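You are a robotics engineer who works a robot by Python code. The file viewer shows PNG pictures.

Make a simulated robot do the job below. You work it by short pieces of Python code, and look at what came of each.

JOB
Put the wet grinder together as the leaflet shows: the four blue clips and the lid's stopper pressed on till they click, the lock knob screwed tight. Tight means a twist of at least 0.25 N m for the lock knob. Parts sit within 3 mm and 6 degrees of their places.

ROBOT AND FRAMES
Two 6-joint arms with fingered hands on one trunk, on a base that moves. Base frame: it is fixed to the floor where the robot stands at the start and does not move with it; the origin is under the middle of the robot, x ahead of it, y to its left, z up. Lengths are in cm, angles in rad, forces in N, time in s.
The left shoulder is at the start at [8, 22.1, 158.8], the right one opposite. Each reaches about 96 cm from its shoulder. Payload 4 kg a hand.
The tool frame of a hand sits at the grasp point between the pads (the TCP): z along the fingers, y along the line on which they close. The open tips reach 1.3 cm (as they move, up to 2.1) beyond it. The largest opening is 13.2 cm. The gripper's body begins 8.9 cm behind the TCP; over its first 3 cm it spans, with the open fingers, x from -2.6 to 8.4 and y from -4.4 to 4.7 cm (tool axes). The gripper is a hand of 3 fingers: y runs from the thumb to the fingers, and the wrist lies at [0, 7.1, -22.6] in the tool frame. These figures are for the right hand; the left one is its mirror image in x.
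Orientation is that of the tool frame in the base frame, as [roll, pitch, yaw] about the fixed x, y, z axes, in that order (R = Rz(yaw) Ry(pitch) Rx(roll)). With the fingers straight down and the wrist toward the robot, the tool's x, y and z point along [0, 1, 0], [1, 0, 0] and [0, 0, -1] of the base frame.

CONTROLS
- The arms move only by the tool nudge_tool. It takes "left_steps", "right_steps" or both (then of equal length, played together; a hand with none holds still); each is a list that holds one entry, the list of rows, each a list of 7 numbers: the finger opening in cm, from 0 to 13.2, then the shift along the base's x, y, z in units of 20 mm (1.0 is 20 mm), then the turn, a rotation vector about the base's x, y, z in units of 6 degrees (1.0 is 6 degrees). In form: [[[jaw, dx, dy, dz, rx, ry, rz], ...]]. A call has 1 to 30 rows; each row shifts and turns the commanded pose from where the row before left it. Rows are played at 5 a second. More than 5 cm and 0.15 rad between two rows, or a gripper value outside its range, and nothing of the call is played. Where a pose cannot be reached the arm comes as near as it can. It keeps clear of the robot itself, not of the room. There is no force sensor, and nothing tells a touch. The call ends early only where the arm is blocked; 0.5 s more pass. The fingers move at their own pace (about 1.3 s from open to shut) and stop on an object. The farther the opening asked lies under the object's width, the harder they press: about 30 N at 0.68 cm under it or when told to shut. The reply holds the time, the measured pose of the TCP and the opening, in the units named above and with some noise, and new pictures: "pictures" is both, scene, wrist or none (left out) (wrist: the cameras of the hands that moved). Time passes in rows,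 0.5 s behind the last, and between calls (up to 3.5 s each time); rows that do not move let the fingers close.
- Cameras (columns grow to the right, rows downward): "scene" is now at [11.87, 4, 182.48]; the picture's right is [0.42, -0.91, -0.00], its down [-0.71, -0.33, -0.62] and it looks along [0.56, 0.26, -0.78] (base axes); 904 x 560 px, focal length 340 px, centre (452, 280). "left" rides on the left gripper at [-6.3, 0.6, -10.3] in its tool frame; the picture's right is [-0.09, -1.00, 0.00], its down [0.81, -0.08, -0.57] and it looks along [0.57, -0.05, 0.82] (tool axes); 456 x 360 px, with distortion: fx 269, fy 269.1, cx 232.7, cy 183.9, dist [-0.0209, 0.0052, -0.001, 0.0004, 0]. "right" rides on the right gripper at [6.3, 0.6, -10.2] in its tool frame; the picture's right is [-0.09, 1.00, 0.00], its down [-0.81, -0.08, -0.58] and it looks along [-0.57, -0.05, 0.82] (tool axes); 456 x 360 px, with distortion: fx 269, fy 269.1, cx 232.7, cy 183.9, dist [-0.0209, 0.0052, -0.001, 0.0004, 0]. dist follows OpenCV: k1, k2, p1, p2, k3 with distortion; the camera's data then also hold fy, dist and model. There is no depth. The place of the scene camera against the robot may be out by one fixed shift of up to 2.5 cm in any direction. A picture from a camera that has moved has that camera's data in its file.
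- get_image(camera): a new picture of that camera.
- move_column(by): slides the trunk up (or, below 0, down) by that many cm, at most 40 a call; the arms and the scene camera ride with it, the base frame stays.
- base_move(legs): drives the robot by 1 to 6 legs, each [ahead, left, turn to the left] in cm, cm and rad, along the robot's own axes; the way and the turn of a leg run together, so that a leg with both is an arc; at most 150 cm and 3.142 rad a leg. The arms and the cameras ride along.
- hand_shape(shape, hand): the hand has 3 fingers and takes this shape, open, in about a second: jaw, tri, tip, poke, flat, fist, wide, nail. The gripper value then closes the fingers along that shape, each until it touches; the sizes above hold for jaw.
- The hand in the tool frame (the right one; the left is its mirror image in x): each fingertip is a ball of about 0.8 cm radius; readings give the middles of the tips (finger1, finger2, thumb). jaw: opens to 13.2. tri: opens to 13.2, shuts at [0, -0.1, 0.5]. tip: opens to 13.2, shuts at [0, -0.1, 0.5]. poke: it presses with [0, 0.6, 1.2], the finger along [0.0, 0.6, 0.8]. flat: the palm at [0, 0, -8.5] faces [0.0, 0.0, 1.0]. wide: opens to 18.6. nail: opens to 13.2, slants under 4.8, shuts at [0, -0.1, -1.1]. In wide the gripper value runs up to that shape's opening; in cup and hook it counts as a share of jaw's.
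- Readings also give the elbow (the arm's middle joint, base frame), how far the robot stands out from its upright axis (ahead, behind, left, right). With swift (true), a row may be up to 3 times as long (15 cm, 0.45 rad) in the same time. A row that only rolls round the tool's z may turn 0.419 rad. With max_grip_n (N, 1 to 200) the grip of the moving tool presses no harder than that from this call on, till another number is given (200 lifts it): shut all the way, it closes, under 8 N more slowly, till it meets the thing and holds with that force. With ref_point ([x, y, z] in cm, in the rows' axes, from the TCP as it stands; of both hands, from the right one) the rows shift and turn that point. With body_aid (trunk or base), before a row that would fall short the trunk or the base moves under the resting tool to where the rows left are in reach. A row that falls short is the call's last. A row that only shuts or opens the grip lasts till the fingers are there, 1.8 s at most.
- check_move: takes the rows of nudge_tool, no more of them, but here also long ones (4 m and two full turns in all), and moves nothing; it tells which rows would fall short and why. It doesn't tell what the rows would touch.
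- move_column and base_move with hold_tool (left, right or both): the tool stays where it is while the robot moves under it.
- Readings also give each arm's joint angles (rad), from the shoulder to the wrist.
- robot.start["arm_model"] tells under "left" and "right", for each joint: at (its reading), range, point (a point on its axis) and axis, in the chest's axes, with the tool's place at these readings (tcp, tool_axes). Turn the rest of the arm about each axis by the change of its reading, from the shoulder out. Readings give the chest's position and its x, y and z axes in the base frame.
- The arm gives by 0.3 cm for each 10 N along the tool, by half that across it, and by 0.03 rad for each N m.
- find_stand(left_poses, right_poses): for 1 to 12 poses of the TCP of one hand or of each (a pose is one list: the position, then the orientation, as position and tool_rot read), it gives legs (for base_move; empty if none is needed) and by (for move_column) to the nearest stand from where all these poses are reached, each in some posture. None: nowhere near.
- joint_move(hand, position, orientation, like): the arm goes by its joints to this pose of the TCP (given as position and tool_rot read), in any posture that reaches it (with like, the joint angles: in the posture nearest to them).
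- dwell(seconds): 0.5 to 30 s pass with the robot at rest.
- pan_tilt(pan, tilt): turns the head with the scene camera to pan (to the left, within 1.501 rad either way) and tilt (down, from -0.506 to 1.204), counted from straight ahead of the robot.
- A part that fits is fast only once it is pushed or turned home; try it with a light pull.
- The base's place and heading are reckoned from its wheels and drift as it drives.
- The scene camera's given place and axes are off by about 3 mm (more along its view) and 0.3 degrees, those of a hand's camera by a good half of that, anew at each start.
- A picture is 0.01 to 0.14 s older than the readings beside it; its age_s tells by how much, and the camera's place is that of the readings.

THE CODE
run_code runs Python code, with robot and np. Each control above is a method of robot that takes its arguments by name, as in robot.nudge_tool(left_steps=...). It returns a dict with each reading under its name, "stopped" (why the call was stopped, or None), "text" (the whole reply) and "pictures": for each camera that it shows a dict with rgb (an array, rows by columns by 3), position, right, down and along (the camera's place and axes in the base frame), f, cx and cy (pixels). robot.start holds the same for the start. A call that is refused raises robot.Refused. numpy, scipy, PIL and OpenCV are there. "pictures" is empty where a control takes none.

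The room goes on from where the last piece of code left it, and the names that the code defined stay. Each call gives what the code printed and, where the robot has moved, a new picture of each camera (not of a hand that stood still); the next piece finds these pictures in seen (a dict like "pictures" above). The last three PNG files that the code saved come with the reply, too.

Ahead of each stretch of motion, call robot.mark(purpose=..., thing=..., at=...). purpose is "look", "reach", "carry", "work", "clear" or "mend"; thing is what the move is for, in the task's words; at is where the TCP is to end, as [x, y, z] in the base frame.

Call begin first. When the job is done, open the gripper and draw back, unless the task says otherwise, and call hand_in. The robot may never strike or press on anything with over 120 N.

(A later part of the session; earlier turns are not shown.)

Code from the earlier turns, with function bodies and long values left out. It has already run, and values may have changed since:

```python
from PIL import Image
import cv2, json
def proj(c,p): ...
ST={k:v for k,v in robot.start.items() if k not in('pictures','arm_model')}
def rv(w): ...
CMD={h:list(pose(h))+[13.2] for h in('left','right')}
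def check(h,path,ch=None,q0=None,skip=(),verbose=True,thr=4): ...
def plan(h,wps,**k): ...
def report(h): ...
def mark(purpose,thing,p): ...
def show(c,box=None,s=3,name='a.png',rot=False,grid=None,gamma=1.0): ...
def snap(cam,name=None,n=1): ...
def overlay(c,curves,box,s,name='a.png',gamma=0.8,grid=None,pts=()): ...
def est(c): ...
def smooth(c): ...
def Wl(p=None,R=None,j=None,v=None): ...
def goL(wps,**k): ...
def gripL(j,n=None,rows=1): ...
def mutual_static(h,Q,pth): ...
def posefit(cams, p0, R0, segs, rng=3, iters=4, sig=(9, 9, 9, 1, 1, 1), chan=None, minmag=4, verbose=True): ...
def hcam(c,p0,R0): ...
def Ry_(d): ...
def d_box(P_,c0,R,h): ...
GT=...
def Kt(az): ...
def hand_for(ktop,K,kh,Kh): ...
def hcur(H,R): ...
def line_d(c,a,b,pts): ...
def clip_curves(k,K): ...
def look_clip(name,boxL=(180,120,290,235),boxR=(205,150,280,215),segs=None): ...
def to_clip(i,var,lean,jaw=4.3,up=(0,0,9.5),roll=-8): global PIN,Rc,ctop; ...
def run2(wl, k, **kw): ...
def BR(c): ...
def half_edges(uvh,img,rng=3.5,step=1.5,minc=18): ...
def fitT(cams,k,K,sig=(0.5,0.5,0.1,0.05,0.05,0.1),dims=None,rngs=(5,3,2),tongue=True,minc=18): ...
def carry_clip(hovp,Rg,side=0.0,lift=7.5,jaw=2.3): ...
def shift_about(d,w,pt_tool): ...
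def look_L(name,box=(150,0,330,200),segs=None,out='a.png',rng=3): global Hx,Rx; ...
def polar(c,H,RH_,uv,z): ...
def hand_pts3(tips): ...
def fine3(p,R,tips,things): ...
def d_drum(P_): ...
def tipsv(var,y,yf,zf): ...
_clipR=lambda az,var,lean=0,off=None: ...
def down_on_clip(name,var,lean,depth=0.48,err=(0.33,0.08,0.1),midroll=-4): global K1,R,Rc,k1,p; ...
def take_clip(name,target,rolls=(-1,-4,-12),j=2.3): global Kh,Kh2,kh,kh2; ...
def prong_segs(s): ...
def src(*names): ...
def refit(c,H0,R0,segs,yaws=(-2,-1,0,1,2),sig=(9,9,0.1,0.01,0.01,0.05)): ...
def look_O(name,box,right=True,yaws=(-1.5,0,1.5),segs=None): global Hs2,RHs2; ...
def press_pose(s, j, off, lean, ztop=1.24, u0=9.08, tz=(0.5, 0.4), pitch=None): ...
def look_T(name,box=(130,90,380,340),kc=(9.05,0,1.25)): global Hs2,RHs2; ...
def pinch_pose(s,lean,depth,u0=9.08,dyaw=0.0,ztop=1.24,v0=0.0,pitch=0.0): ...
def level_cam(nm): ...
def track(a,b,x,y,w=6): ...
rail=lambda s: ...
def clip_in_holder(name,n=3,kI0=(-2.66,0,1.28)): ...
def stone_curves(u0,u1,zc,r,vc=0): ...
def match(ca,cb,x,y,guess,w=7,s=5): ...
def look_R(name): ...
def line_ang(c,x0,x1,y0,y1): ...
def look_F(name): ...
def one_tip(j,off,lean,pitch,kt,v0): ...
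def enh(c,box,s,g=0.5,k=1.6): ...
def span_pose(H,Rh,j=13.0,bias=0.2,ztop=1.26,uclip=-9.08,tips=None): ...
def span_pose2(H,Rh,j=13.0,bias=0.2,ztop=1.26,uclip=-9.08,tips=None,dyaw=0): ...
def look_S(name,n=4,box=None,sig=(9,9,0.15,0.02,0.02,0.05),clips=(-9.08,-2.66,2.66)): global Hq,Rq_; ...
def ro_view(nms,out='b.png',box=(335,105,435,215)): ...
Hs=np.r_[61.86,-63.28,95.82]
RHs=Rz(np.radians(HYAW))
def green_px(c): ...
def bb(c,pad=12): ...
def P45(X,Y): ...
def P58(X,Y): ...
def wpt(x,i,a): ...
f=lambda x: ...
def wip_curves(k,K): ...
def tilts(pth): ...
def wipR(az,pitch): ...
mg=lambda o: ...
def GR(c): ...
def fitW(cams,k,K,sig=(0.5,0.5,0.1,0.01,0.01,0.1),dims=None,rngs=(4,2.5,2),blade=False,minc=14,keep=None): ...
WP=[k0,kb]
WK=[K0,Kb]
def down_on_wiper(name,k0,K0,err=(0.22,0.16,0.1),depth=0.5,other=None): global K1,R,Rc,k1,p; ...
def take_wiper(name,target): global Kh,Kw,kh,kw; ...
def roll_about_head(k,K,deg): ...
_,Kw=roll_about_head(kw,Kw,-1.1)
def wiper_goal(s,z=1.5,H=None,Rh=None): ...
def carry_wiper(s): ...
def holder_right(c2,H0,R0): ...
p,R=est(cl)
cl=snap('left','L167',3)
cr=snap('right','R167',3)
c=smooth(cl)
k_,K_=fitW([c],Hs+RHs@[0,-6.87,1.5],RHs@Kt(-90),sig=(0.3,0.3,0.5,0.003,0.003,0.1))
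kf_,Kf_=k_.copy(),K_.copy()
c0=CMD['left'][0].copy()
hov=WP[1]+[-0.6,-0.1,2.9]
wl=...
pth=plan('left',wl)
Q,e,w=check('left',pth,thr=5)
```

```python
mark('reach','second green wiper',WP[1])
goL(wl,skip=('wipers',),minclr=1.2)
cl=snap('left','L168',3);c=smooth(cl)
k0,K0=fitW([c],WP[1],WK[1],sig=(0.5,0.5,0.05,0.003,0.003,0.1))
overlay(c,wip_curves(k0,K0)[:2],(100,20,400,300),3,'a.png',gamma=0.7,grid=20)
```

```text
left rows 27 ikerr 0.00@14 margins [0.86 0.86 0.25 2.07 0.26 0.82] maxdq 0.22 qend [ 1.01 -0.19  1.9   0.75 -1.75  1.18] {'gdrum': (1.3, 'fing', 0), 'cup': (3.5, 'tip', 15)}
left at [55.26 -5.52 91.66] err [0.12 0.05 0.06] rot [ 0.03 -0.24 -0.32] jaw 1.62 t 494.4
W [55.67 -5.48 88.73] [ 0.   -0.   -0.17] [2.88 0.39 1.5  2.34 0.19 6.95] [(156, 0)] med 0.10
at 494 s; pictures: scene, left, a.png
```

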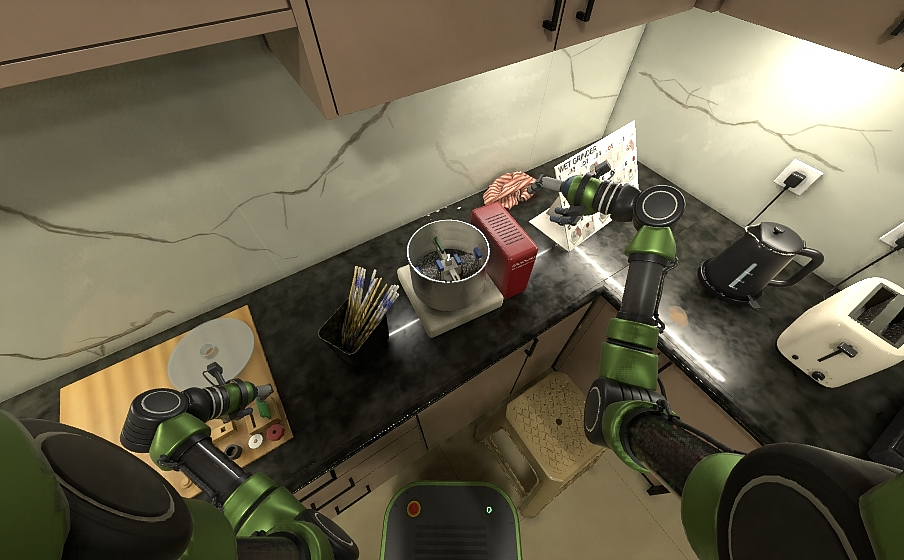

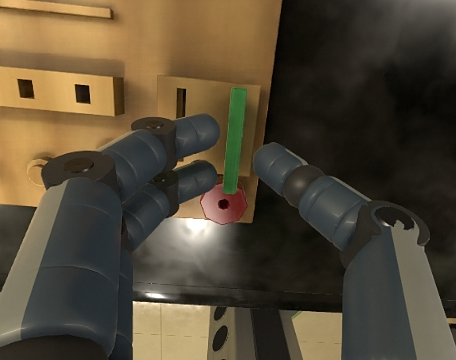

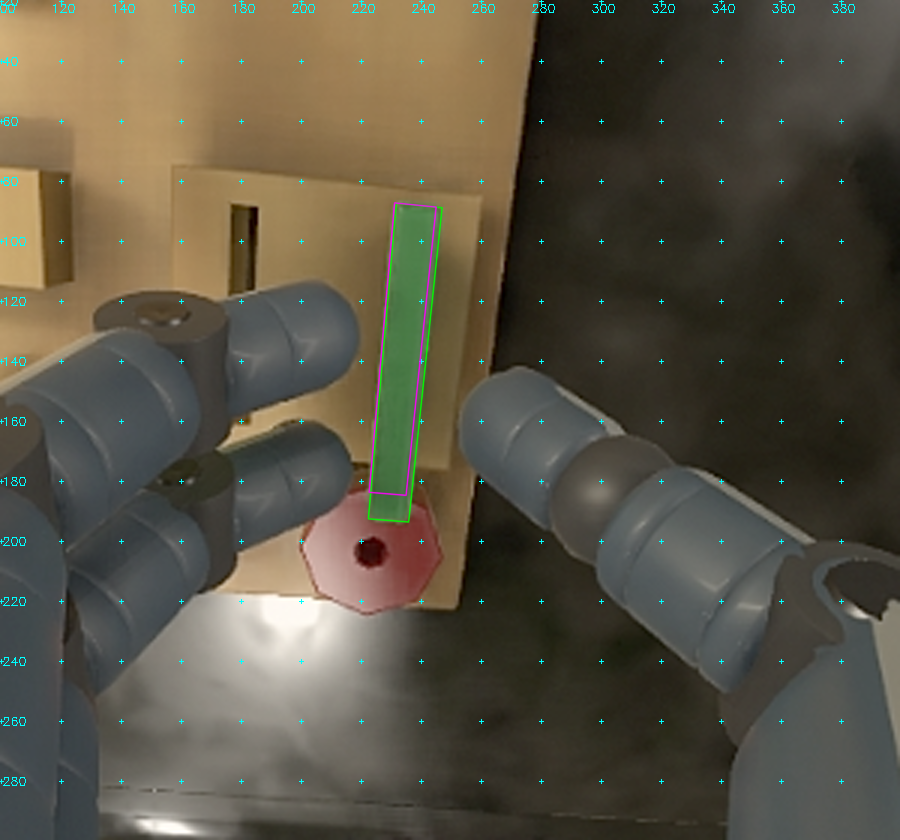

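```python
down_on_wiper('L169',k0,K0,err=(0.2,0.12,0.08),depth=0.45)
```

```text
{'wiper': (0.38, 'th', 0)}
left rows 8 ikerr 0.00@3 margins [0.87 0.97 0.67 2.12 0.26 1.79] maxdq 0.02 qend [ 0.95 -0.14  1.79  0.68 -1.73  1.22] {}
left at [55.54 -5.39 88.49] err [ 0.17  0.18 -0.15] rot [ 0.12  0.02 -0.31] jaw 1.62 t 496.3
W [55.58 -5.45 88.78] [-0.   -0.   -0.02] [2.88 0.39 1.5  2.34 0.19 6.95] [(187, 0)] med 0.12
tips [[1.19, 1.67, -0.49], [-1.07, 1.71, -0.97], [0.04, -1.51, -0.68]]
at 496 s; pictures: scene, left, a.png
```

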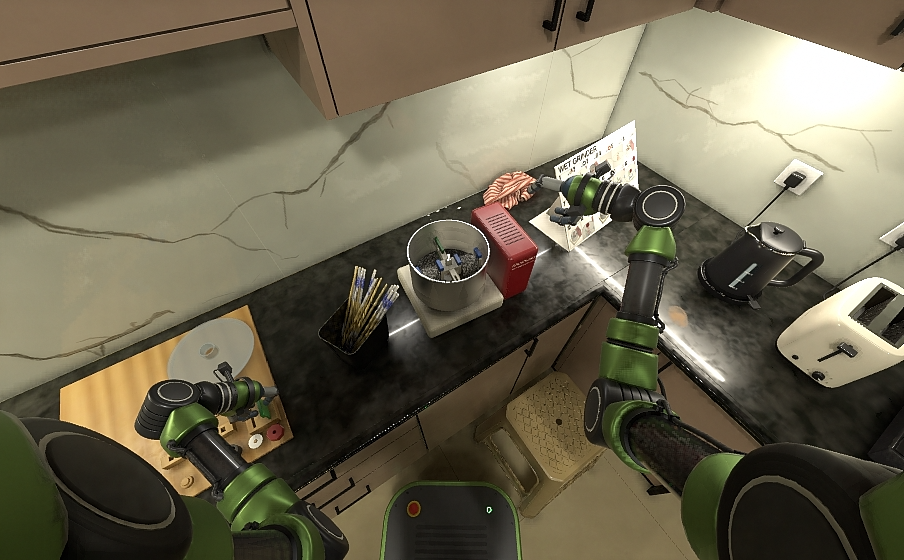

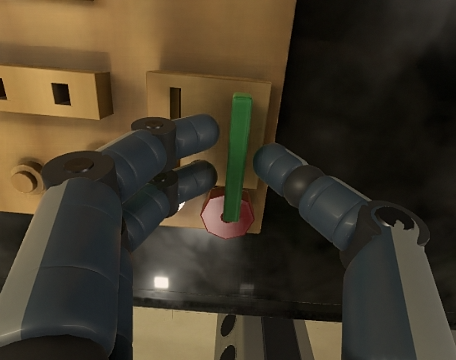

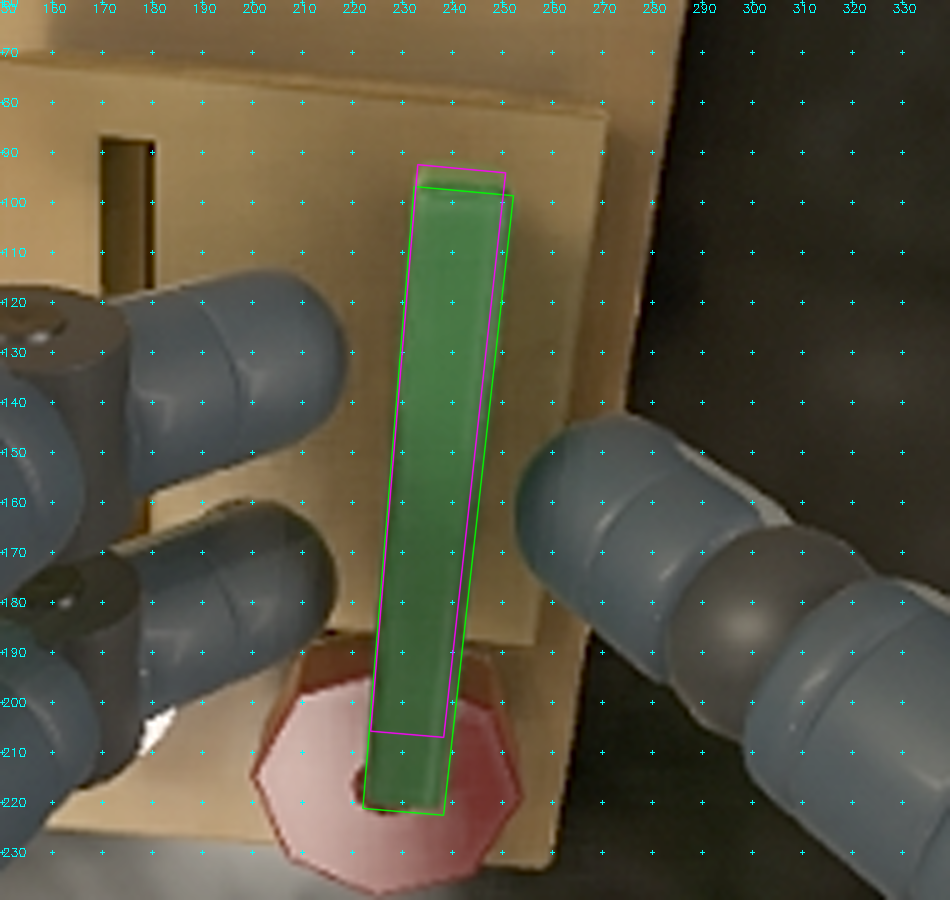

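```python
kw_prev,Kw_prev=kw.copy(),Kw.copy()
ci2=take_wiper('L170',Hs+RHs@[0,6.87,1.7]);print(kw,Kw,kw_prev,Kw_prev)
```

```text
grip 0.66 [[-1.23, 0.88, 0.47], [1.2, 0.91, 0.51], [0.0, -1.06, 0.29]] None t 497.7
W [-0.14 -0.11 -0.33] [0.03 0.02 0.61] [2.88 0.39 1.5  2.34 0.19 6.95] [(189, 0)] med 0.15
left rows 7 ikerr 0.00@2 margins [0.91 1.01 0.68 2.17 0.2  1.72] maxdq 0.03 qend [ 0.95 -0.14  1.89  0.69 -1.81  1.28] {}
left at [55.53 -5.45 92.29] err [0.17 0.13 0.05] rot [ 0.18  0.14 -0.18] jaw 0.61 t 499.5
[[-1.23, 0.88, 0.47], [1.2, 0.91, 0.51], [0.0, -1.06, 0.29]]
W [-0.17 -0.1  -0.36] [ 0.03 -0.01  0.21] [2.88 0.39 1.5  2.34 0.19 6.95] [(190, 0)] med 0.17
[-0.17 -0.1  -0.36] [[-0.98 -0.   -0.17]
 [-0.01  1.    0.03]
 [ 0.17  0.04 -0.98]] [-0.01 -0.03 -0.24] [[-0.98 -0.01 -0.18]
 [-0.02  1.    0.05]
 [ 0.18  0.05 -0.98]]
at 499 s; pictures: scene, left, a.png
```

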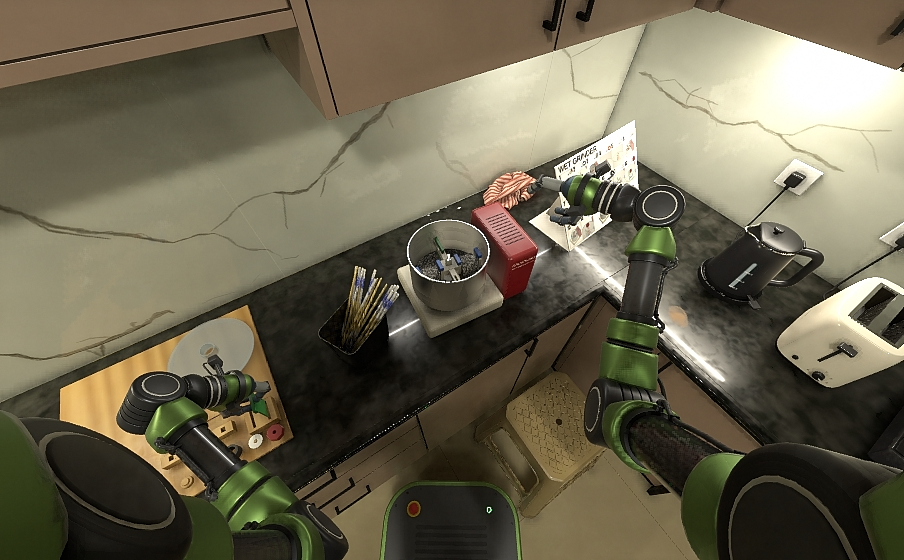

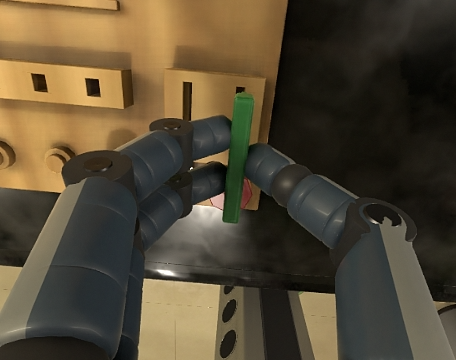

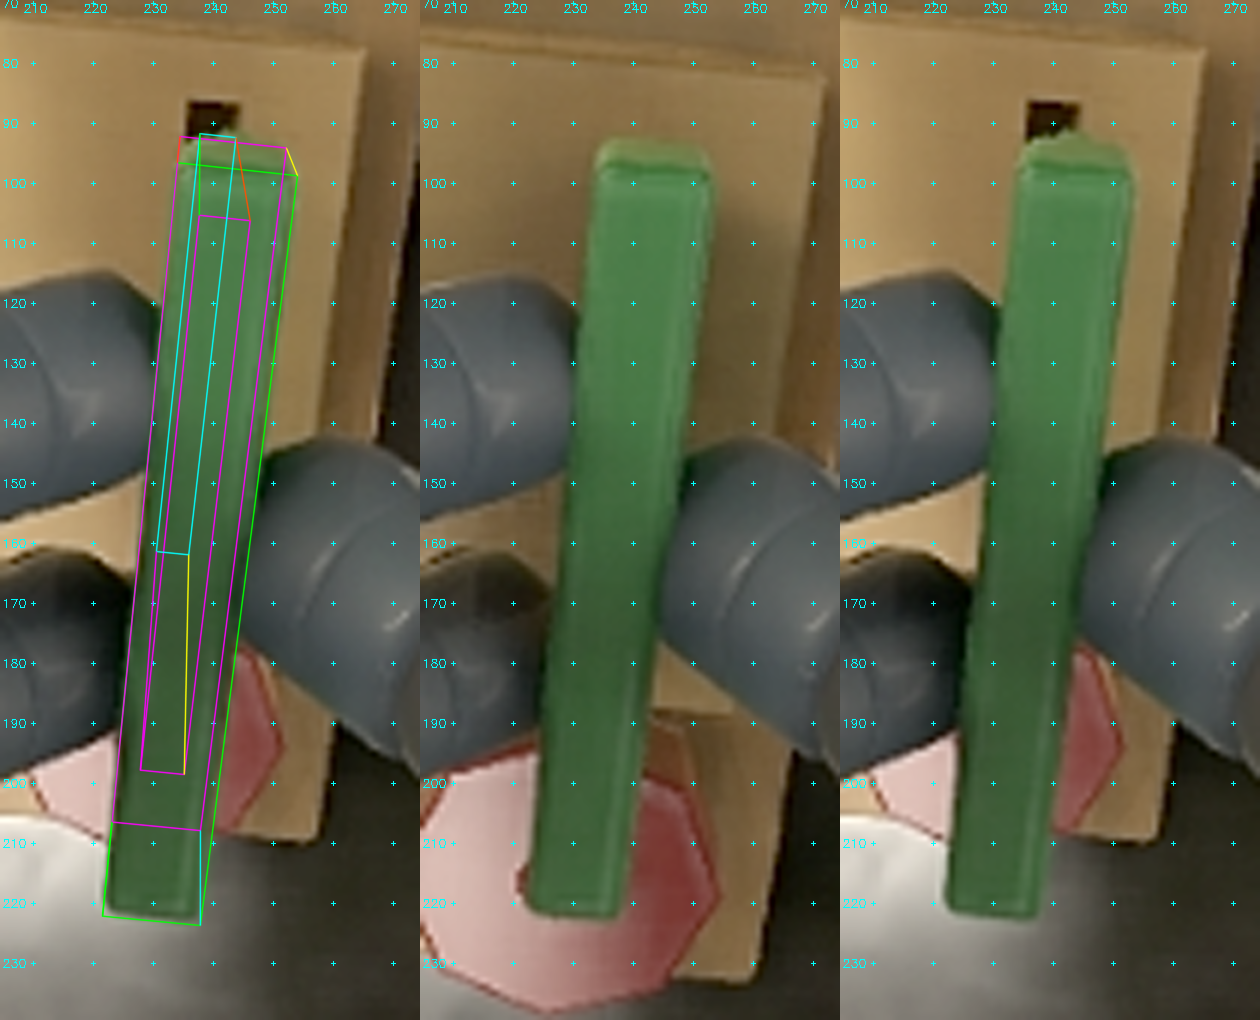

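```python
for dg in (-1.0,-1.5,-2):
    k2,K2=roll_about_head(kw,Kw,dg);print(dg,proj(ci2,np.array([k2+K2@[2.34,0,-6.95]])))
kw,Kw=roll_about_head(kw,Kw,-1.5)
Image.fromarray(np.hstack([overlay(ci2,wip_curves(kw,Kw),(225,80,262,115),16,None,gamma=0.7,grid=5),show(ci2,(225,80,262,115),16,None,gamma=0.7)])).save('a.png')
wl,pg=carry_wiper(+1);print(pg)
```

```text
-1.0 [242.74  92.32]
-1.5 [243.7   92.43]
-2 [244.66  92.53]
left rows 25 ikerr 0.00@7 margins [0.89 0.9  0.16 2.05 0.2  0.68] maxdq 0.12 qend [-0.37  0.49  1.4   0.34 -1.34  2.31] {'wipers': (2.6, 'tip', 0), 'gdrum': (2.7, 'tip', 24)}
[11. 21. 30. 32. 31. 30. 21. 11. 11.] (np.float64(11.2), 'palm', 'tip', 21)
load {'cup': 1.6, 'gdrum': 1.0}
load {'cup': 2.5, 'gdrum': 2.2}
load {'cup': 3.4, 'shaft': 3.2, 'gdrum': 3.1}
blade {'drum': 1.26, 'shaft': 4.12, 'clipLi': 3.86, 'clipLo': 7.79}
[ 55.03 -61.87  96.94]
at 499 s; pictures: a.png
```

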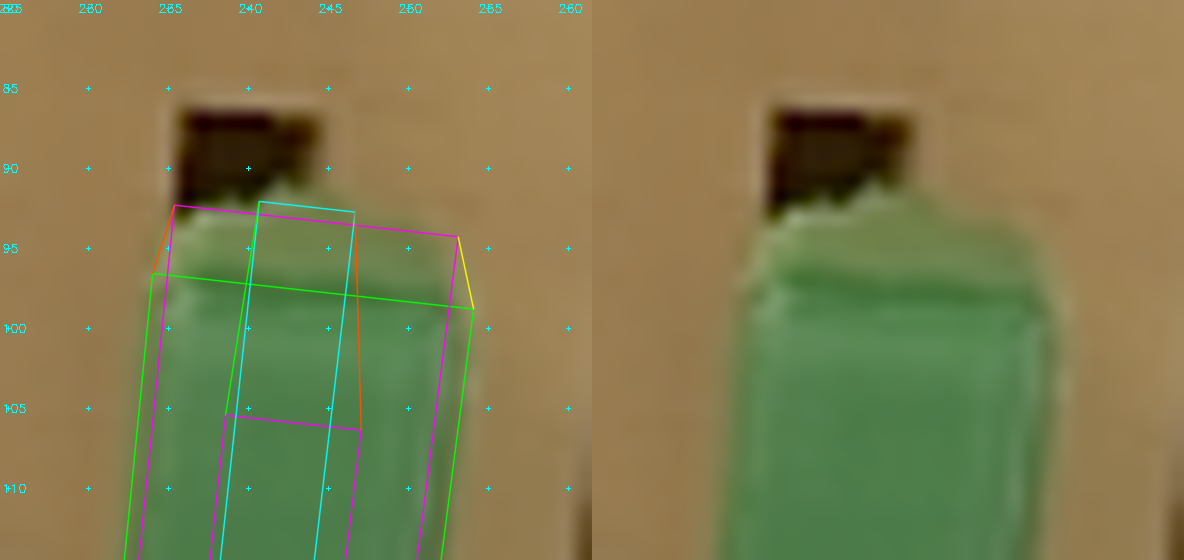

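```python
goL(wl,skip=('wipers',),minclr=1.5)
cl=snap('left','L171',4);cr=snap('right','R171',4);c=smooth(cl);c2=smooth(cr);p,R=est(cl)
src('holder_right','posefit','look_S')
kk,KK=p+R@kw,R@Kw
print('tip in holder',(kk+KK@[0,0,-6.95]-Hs)@RHs)
Image.fromarray(np.hstack([show(cl,(120,0,360,300),3,None,gamma=0.8),overlay(c2,wip_curves(kk,KK),(150,110,270,260),6,None,gamma=0.8)])).save('a.png')
```

```text
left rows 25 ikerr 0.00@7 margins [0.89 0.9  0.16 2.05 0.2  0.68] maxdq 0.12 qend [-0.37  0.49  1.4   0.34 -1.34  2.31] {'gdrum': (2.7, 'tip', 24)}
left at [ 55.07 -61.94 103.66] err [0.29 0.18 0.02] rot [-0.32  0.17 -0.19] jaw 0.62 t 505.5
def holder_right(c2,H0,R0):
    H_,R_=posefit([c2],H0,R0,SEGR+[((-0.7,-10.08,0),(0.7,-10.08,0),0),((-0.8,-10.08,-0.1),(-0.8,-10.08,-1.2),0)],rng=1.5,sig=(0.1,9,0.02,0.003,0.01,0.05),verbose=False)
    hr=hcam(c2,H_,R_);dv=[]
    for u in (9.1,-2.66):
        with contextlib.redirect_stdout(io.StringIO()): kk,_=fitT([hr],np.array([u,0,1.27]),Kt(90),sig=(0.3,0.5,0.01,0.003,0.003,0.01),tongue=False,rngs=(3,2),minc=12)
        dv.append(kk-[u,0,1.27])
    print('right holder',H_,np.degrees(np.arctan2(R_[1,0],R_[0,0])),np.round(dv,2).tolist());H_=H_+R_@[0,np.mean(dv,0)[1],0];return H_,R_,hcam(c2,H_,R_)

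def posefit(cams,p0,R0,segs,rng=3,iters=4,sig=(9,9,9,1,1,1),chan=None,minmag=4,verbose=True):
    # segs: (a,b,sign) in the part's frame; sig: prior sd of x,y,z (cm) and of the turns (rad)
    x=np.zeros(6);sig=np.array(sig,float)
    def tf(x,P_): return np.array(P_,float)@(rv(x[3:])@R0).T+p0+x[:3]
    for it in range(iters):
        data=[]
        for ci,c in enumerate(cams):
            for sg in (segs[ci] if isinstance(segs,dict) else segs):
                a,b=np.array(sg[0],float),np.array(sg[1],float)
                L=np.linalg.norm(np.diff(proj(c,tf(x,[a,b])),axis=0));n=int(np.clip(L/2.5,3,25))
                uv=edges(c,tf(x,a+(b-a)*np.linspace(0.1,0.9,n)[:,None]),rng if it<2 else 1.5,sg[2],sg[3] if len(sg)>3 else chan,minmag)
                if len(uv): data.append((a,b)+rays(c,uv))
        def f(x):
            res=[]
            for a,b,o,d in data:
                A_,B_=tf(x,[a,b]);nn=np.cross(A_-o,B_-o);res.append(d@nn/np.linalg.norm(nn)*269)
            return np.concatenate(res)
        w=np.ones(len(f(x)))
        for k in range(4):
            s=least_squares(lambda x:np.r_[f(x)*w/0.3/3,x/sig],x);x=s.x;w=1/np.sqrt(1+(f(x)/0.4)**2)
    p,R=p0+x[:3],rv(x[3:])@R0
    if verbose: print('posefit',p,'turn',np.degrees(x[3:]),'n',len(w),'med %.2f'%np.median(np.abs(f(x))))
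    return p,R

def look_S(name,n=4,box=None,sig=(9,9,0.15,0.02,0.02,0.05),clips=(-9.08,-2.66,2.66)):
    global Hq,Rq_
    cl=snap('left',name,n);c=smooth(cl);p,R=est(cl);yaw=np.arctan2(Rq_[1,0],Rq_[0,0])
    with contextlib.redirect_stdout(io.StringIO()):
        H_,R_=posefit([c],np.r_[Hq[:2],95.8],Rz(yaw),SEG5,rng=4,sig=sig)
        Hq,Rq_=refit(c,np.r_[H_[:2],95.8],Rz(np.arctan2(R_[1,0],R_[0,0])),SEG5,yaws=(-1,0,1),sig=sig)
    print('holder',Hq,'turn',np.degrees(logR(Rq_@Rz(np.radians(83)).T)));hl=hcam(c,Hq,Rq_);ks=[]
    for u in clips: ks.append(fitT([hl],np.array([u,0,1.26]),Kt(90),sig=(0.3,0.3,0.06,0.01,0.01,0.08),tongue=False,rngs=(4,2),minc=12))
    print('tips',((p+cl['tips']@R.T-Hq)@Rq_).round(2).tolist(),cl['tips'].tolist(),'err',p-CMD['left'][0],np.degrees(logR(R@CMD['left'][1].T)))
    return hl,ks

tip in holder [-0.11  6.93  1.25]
at 505 s; pictures: scene, left, a.png
```

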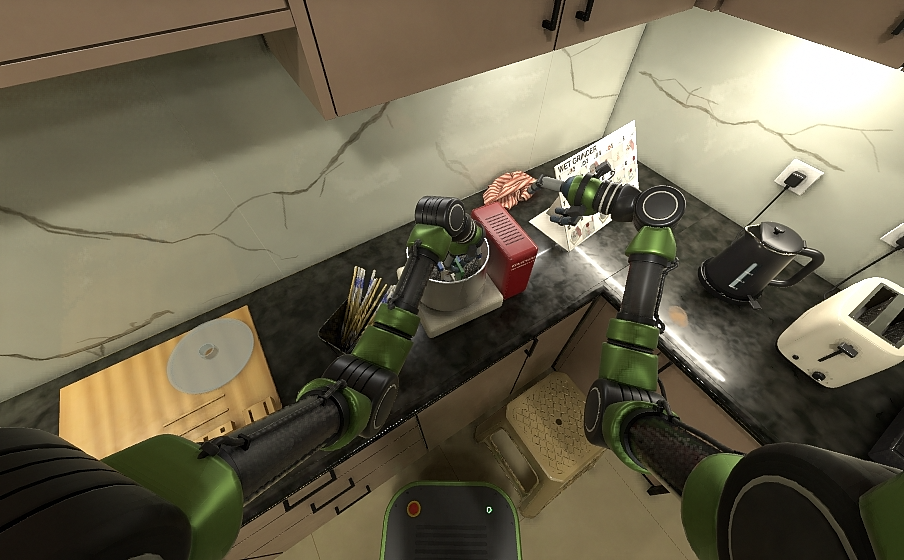

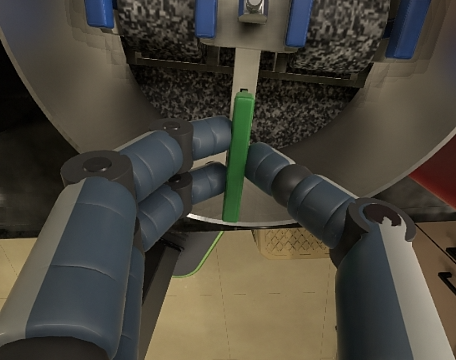

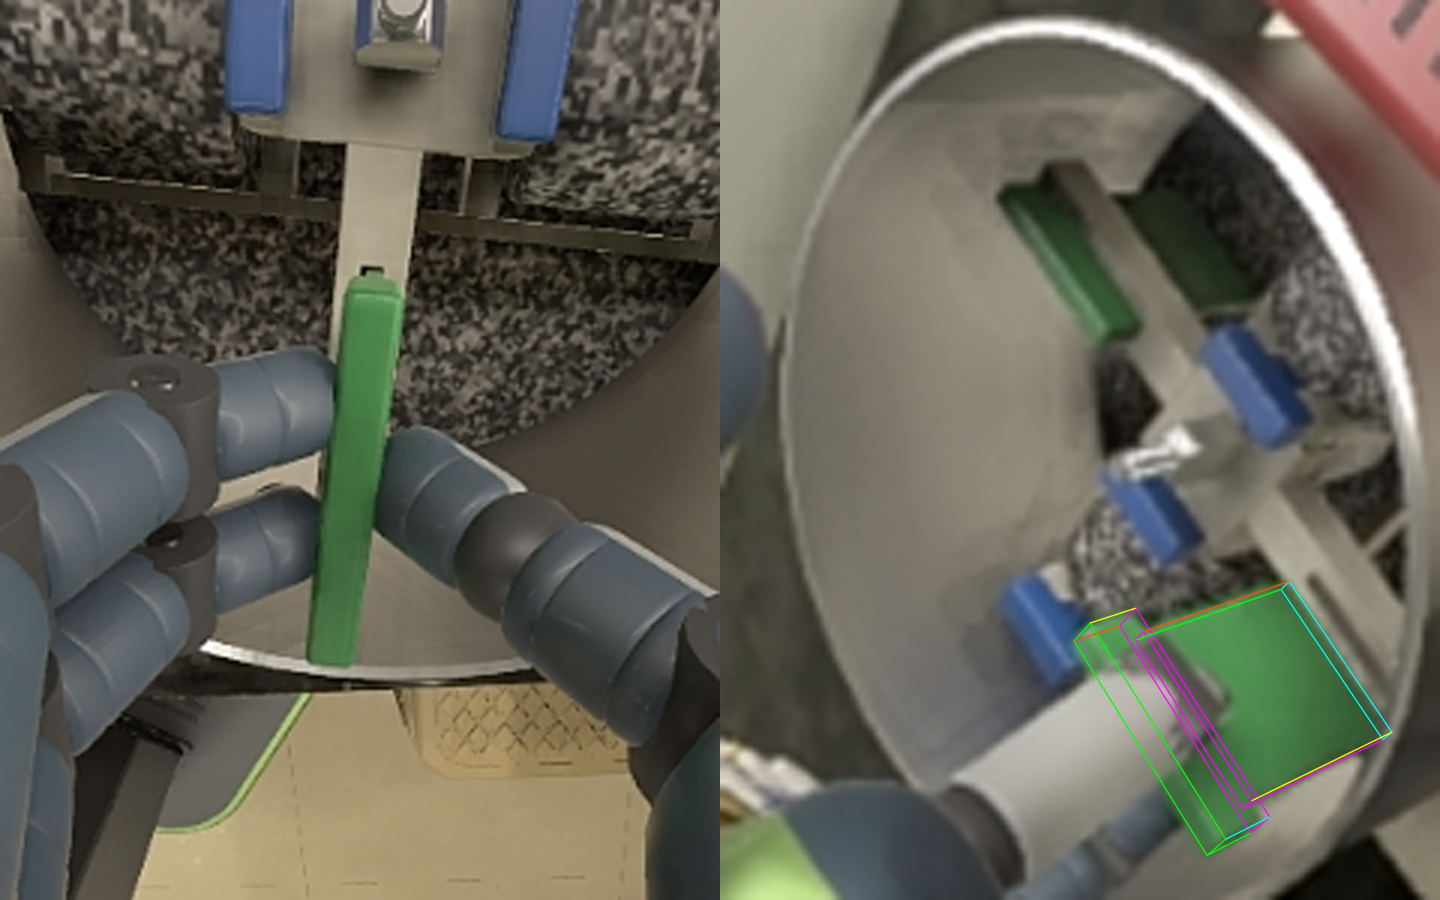

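```python
SEGN=[((-0.8,2.2,0),(-0.8,6.5,0),0),((0.8,2.2,0),(0.8,6.8,0),0),((-2.0,1.98,0),(-0.9,1.98,0),0),((0.9,1.98,0),(2.0,1.98,0),0),((-0.275,4.4,0),(0.275,4.4,0),0),((-0.8,8,0),(-0.8,10,0),0)]
Hn,Rn=posefit([c],Hs,RHs,SEGN,rng=3,sig=(9,9,0.03,0.003,0.003,0.05))
print(np.degrees(np.arctan2(Rn[1,0],Rn[0,0])))
hl=hcam(c,Hn,Rn)
for x in(2.34,-2.34): print('blade tip left cam',((kk+KK@[x,0,-6.95]-Hn)@Rn).round(2),' head',((kk+KK@[x,0,0]-Hn)@Rn).round(2))
Hr,Rr,hr=holder_right(c2,Hs,RHs)
k3,K3=fitW([c2],kk,KK,sig=(0.4,0.05,0.4,0.003,0.02,0.003),blade=True)
for x in(2.34,-2.34): print('blade tip right cam',((k3+K3@[x,0,-6.95]-Hr)@Rr).round(2),' head',((k3+K3@[x,0,0]-Hr)@Rr).round(2))
cur=[np.array([a,b]) for a,b,s in SEGN]+[np.array([[-0.275,4.4,0],[0.275,4.4,0],[0.275,9.35,0],[-0.275,9.35,0],[-0.275,4.4,0]])]
Image.fromarray(np.hstack([overlay(hl,cur,(200,20,290,170),6,None,gamma=0.8),overlay(hr,cur,(215,180,275,240),15,None,gamma=0.8)])).save('a.png')
```

```text
posefit [ 61.75 -63.39  95.82] turn [-0.   -0.   -0.24] n 75 med 0.19
79.05716399789631
blade tip left cam [-0.01  4.5   1.25]  head [0.03 4.49 8.2 ]
blade tip left cam [-0.02  9.18  1.25]  head [0.02 9.17 8.2 ]
right holder [ 61.84 -63.25  95.82] 79.44855825491227 [[0.07, -0.03, 0.0], [0.01, -0.1, -0.0]]
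W [ 55.09 -62.07 104.13] [-0.05 -0.22 -0.01] [2.88 0.39 1.5  2.34 0.19 6.95] [(34, 52)] med 0.24
blade tip right cam [-0.13  4.55  1.37]  head [-0.09  4.57  8.32]
blade tip right cam [-0.1   9.23  1.35]  head [-0.06  9.25  8.3 ]
at 505 s; pictures: a.png
```

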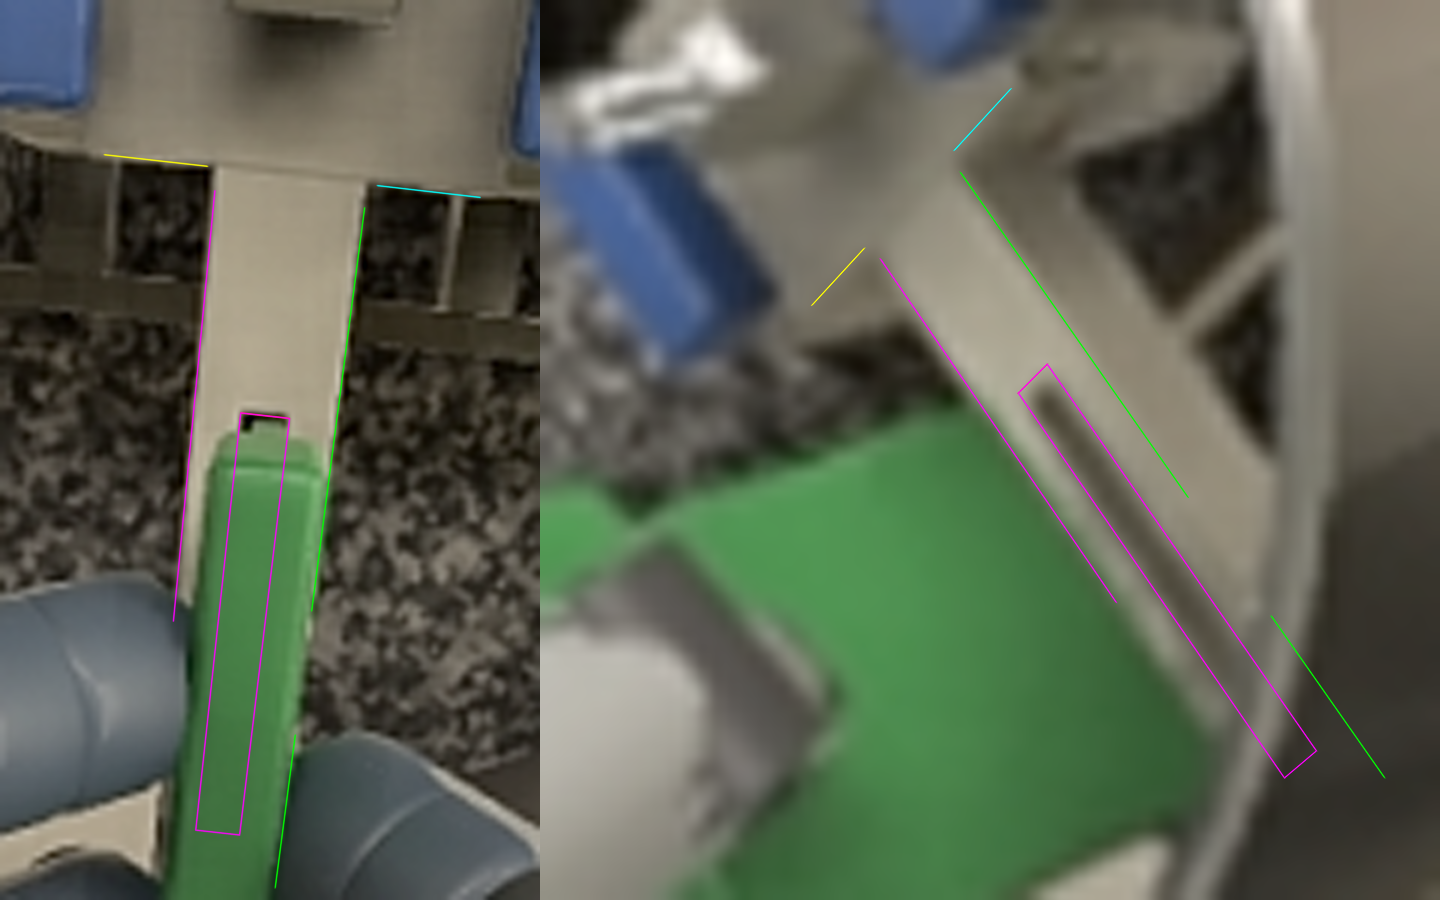

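```python
c0=CMD['left'][0].copy()+RHs@[0.04,0.01,0]
goL([Wl(c0-[0,0,0.9],None,None,0.8),Wl(c0-[0,0,2.2],None,None,0.5)],skip=('wipers',),minclr=0.8)
cl=snap('left','L172',3);cr=snap('right','R172',3);c=smooth(cl);c2=smooth(cr);p,R=est(cl)
kk,KK=p+R@kw,R@Kw;print('tip in holder',(kk+KK@[0,0,-6.95]-Hn)@Rn,'err',p-CMD['left'][0],cl['tips'])
Image.fromarray(np.hstack([show(cl,(180,20,300,170),6,None,gamma=0.8),show(c2,(190,150,270,250),9,None,gamma=0.8)])).save('a.png')
```

```text
left rows 7 ikerr 0.00@0 margins [1.49 1.63 1.15 2.52 0.67 0.69] maxdq 0.01 qend [-0.37  0.47  1.38  0.35 -1.29  2.29] {'gdrum': (1.8, 'fing', 6)}
left at [ 55.02 -61.85 101.34] err [ 0.25  0.23 -0.1 ] rot [-0.32  0.17 -0.19] jaw 0.62 t 507.2
tip in holder [ 0.03  6.74 -1.06] err [ 0.3   0.17 -0.11] [[-1.23  0.88  0.47]
 [ 1.2   0.91  0.51]
 [ 0.   -1.06  0.29]]
at 507 s; pictures: scene, left, a.png
```

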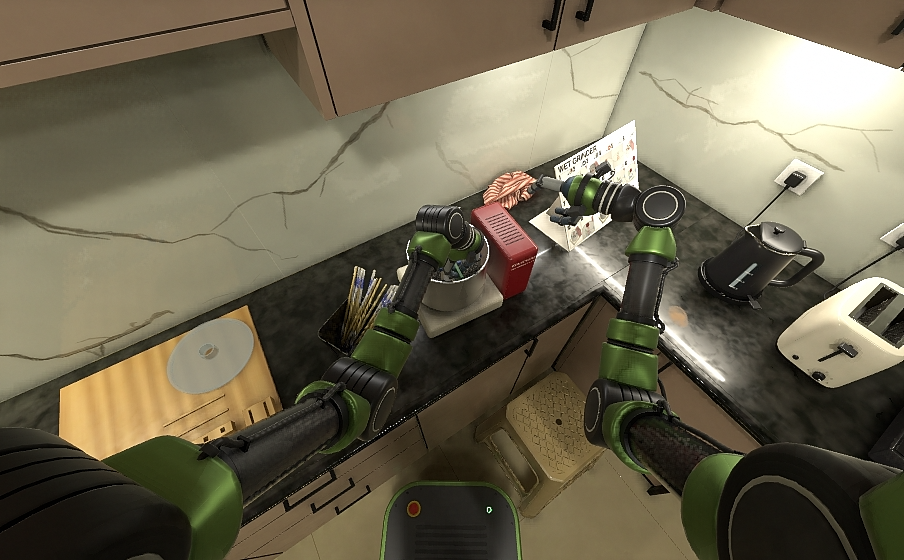

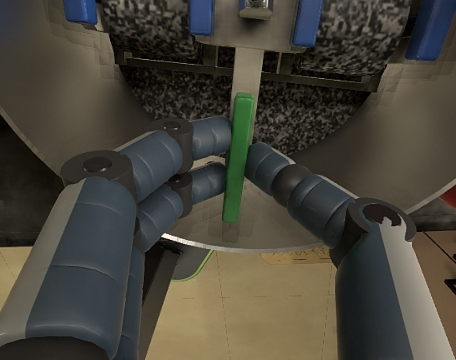

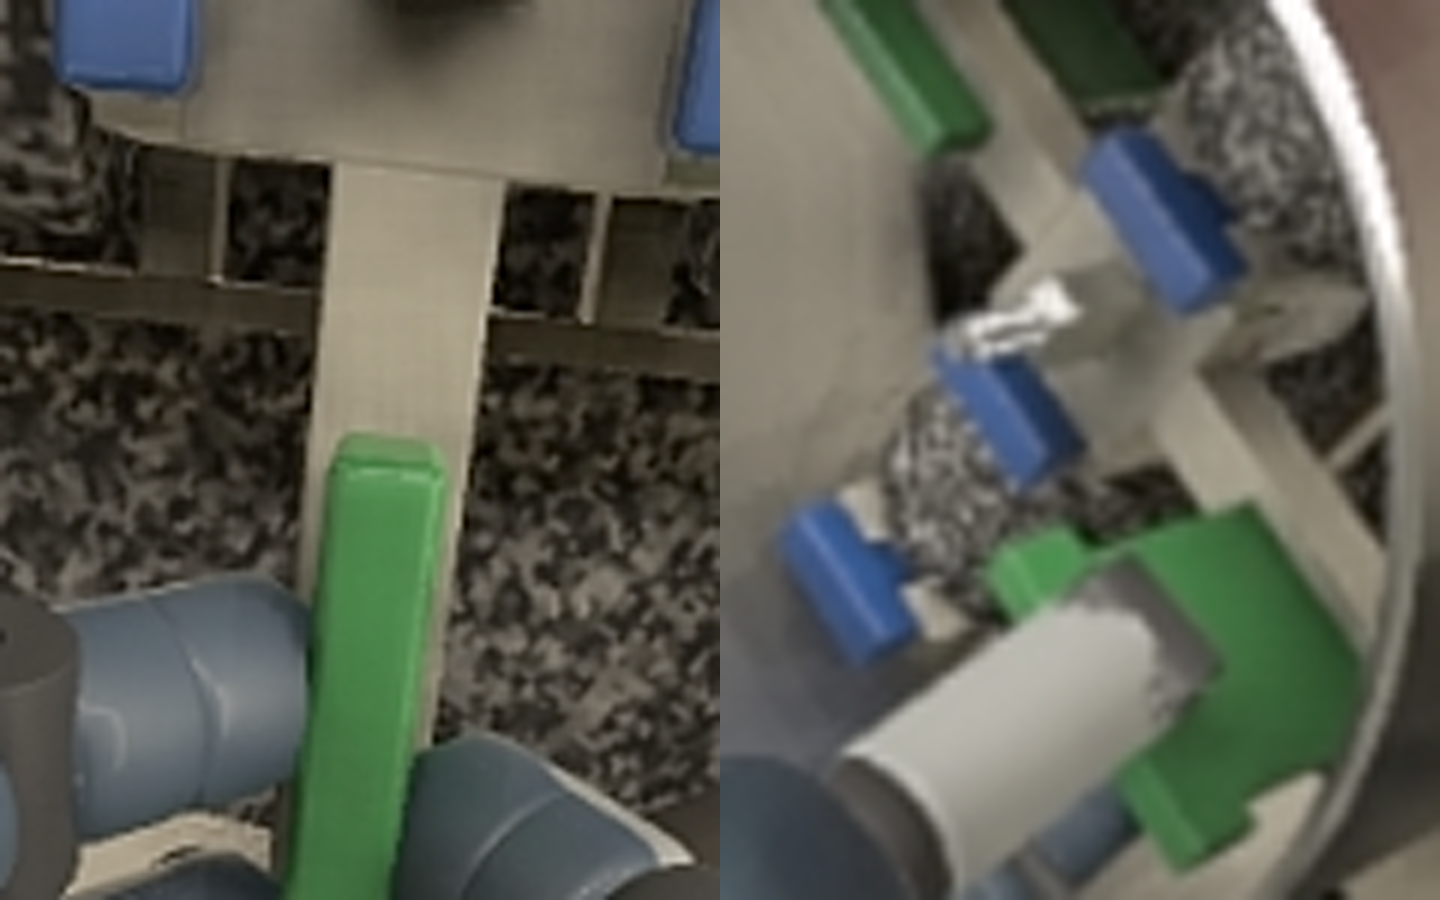

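```python
c0=CMD['left'][0].copy()+RHs@[0,0.08,0];R0=CMD['left'][1]
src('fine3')
e_=np.array([0.28,0.18,-0.08])
for dz in(0,2,4.05): print(dz,fine3(c0-[0,0,dz]+e_,R0,np.array(ST['left_fingertips']),GT))
pth=plan('left',[Wl(c0-[0,0,4.05])]);check('left',pth,thr=5);
```

```text
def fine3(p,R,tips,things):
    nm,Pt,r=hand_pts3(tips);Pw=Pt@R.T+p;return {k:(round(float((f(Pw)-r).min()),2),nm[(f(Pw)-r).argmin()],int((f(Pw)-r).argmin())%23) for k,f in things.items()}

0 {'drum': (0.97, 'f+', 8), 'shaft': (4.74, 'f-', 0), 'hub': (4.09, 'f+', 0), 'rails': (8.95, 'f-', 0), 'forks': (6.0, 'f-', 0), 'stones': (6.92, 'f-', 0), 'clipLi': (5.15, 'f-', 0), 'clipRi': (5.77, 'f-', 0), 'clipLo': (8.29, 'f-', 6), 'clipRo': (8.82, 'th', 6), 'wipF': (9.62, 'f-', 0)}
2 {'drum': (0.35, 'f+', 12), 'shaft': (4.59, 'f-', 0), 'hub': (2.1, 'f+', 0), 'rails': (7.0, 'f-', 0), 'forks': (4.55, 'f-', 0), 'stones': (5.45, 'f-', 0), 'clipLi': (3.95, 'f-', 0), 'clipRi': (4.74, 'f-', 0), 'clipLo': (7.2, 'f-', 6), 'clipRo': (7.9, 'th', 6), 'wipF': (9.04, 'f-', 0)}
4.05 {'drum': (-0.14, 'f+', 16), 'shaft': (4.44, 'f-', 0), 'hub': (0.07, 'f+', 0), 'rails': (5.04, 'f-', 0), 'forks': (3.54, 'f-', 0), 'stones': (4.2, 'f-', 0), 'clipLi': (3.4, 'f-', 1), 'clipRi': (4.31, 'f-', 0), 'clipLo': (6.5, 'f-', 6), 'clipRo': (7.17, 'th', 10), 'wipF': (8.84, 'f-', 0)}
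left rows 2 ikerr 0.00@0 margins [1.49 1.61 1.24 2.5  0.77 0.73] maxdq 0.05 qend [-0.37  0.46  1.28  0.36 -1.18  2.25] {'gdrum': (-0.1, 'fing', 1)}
at 507 s; pictures: none, as the robot has not moved
```

```python
slot=Hn+Rn@[0,6.875,-0.5]
def lean_pose(deg,top):
    K_=Rn@Kt(-90)@Ry_(deg)   # wiper x points away from the robot
    k_=slot+K_@[0,0,(top+0.5)]
    return hand_for(k_,K_,kw,Kw)
tips_open=np.array([[-1.19,1.58,0.51],[1.22,1.53,0.5],[0,-1.6,0.4]])
for dg in(0,3,4,5):
    for top in(3.5,2.5,2.0):
        pp,RR=lean_pose(dg,top);f=fine3(pp,RR,np.array(ST['left_fingertips']),GT);f2=fine3(pp,RR,tips_open,GT)
        print(dg,top,pp,RR[:,2],f['drum'],f['hub'],f2['drum'])
```

```text
0 3.5 [ 54.92 -61.94  98.94] [ 0.18  0.03 -0.98] (0.22, 'f+', 13) (1.67, 'f+', 0) (0.13, 'f+', 13)
0 2.5 [ 54.92 -61.94  97.94] [ 0.18  0.03 -0.98] (-0.11, 'f+', 15) (0.67, 'f+', 0) (-0.2, 'f+', 15)
0 2.0 [ 54.92 -61.94  97.44] [ 0.18  0.03 -0.98] (-0.13, 'f+', 16) (0.18, 'f+', 0) (-0.21, 'f+', 16)
3 3.5 [ 55.11 -61.98  98.94] [ 0.13  0.04 -0.99] (0.6, 'f+', 13) (1.73, 'f+', 0) (0.5, 'f+', 13)
3 2.5 [ 55.06 -61.97  97.94] [ 0.13  0.04 -0.99] (0.24, 'f+', 15) (0.73, 'f+', 0) (0.14, 'f+', 15)
3 2.0 [ 55.03 -61.96  97.44] [ 0.13  0.04 -0.99] (0.21, 'f+', 15) (0.24, 'f+', 0) (0.11, 'f+', 15)
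4 3.5 [ 55.17 -61.99  98.94] [ 0.11  0.04 -0.99] (0.72, 'f+', 13) (1.75, 'f+', 0) (0.62, 'f+', 12)
4 2.5 [ 55.1  -61.98  97.94] [ 0.11  0.04 -0.99] (0.36, 'f+', 15) (0.75, 'f+', 0) (0.26, 'f+', 15)
4 2.0 [ 55.07 -61.97  97.44] [ 0.11  0.04 -0.99] (0.32, 'f+', 15) (0.26, 'f+', 0) (0.22, 'f+', 15)
5 3.5 [ 55.23 -62.    98.93] [ 0.1   0.04 -0.99] (0.84, 'f+', 13) (1.76, 'f+', 0) (0.74, 'f+', 12)
5 2.5 [ 55.15 -61.99  97.94] [ 0.1   0.04 -0.99] (0.48, 'f+', 15) (0.77, 'f+', 0) (0.38, 'f+', 15)
5 2.0 [ 55.1  -61.98  97.44] [ 0.1   0.04 -0.99] (0.43, 'f+', 15) (0.28, 'f+', 0) (0.33, 'f+', 15)
at 507 s; pictures: none, as the robot has not moved
```

```python
dR=rv(np.radians([0.32,-0.17,0.19]))
wl=[]
for dg,top,v in((2,4.8,1.2),(4.3,3.4,1.0),(4.3,2.25,0.7)):
    pp,RR=lean_pose(dg,top);wl.append(Wl(pp-e_,dR@RR,None,v))
goL(wl,skip=('wipers',),minclr=0.1)
cl=snap('left','L173',2);p,R=est(cl);kk,KK=p+R@kw,R@Kw;print('head in holder',(kk-Hn)@Rn,'err',p-CMD['left'][0],cl['tips'])
show(cl,(150,20,330,260),3,'a.png',gamma=0.8);
```

```text
left rows 7 ikerr 0.00@4 margins [1.5  1.63 1.19 2.46 0.72 0.71] maxdq 0.04 qend [-0.35  0.5   1.23  0.41 -1.23  2.26] {'gdrum': (0.2, 'fing', 6)}
left at [ 55.05 -62.03  97.81] err [0.23 0.12 0.04] rot [-0.11 -0.23 -0.16] jaw 0.57 t 509.2
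head in holder [-0.05  6.74  2.32] err [ 0.2   0.14 -0.  ] [[-1.23  0.88  0.47]
 [ 1.2   0.91  0.51]
 [ 0.   -1.06  0.29]]
at 509 s; pictures: scene, left, a.png
```

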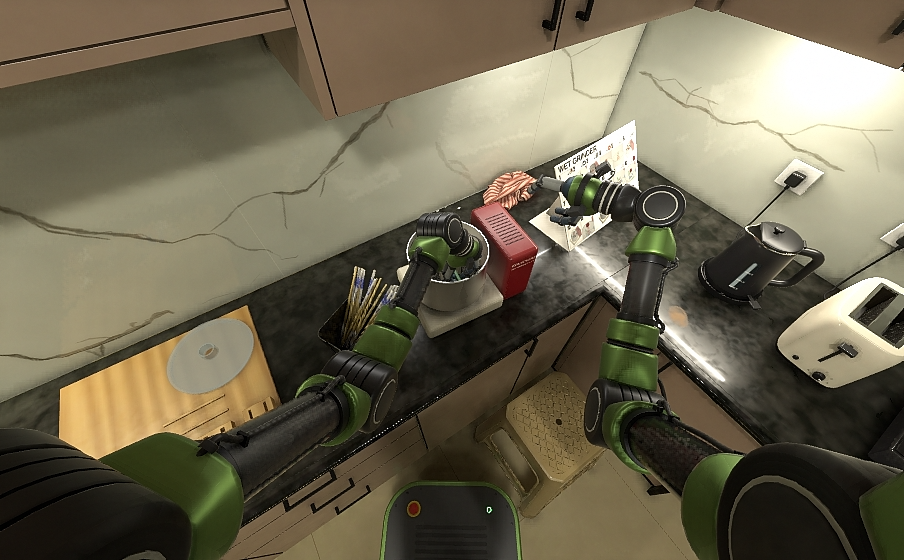

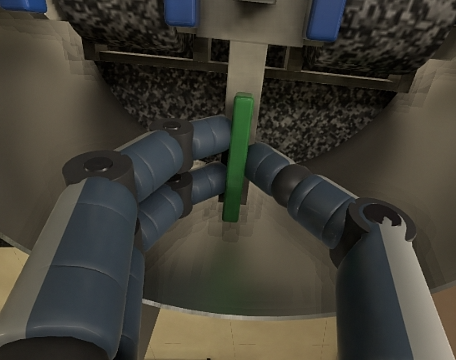

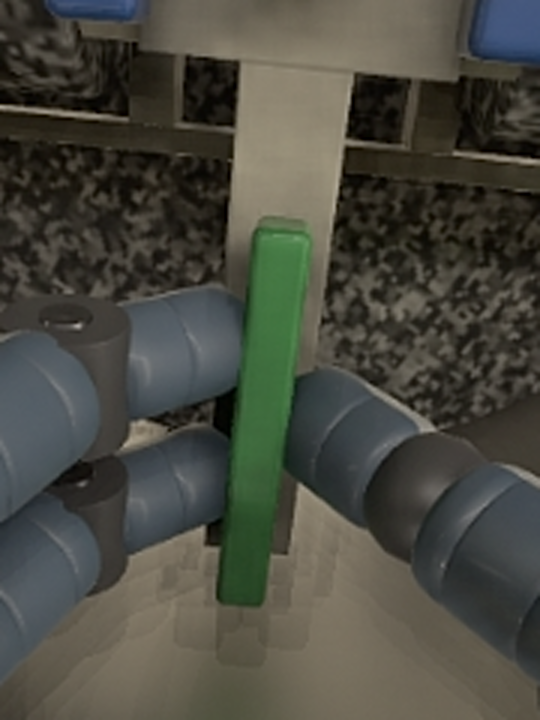

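```python
mark('clear','second green wiper',CMD['left'][0])
gripL(1.4,15)
cl=snap('left','L174',3);cr=snap('right','R174',3)
c=smooth(cl)
k_,K_=fitW([c],Hn+Rn@[0,6.87,1.5],Rn@Kt(-90),sig=(0.3,0.3,0.5,0.003,0.003,0.1));print((k_-Hn)@Rn)
Image.fromarray(np.hstack([overlay(c,wip_curves(k_,K_)[:2],(150,30,330,255),4,None,gamma=0.8),show(cr,(190,160,270,260),9,None,gamma=0.8)])).save('a.png')
```

```text
grip 1.35 [[-1.16, 1.59, 0.48], [1.18, 1.44, 0.51], [-0.08, -1.6, 0.35]] None t 510.5
W [ 54.81 -61.97  96.97] [-0.01 -0.01 -0.32] [2.88 0.39 1.5  2.34 0.19 6.95] [(171, 0)] med 0.13
[0.07 7.08 1.15]
at 511 s; pictures: scene, left, a.png
```

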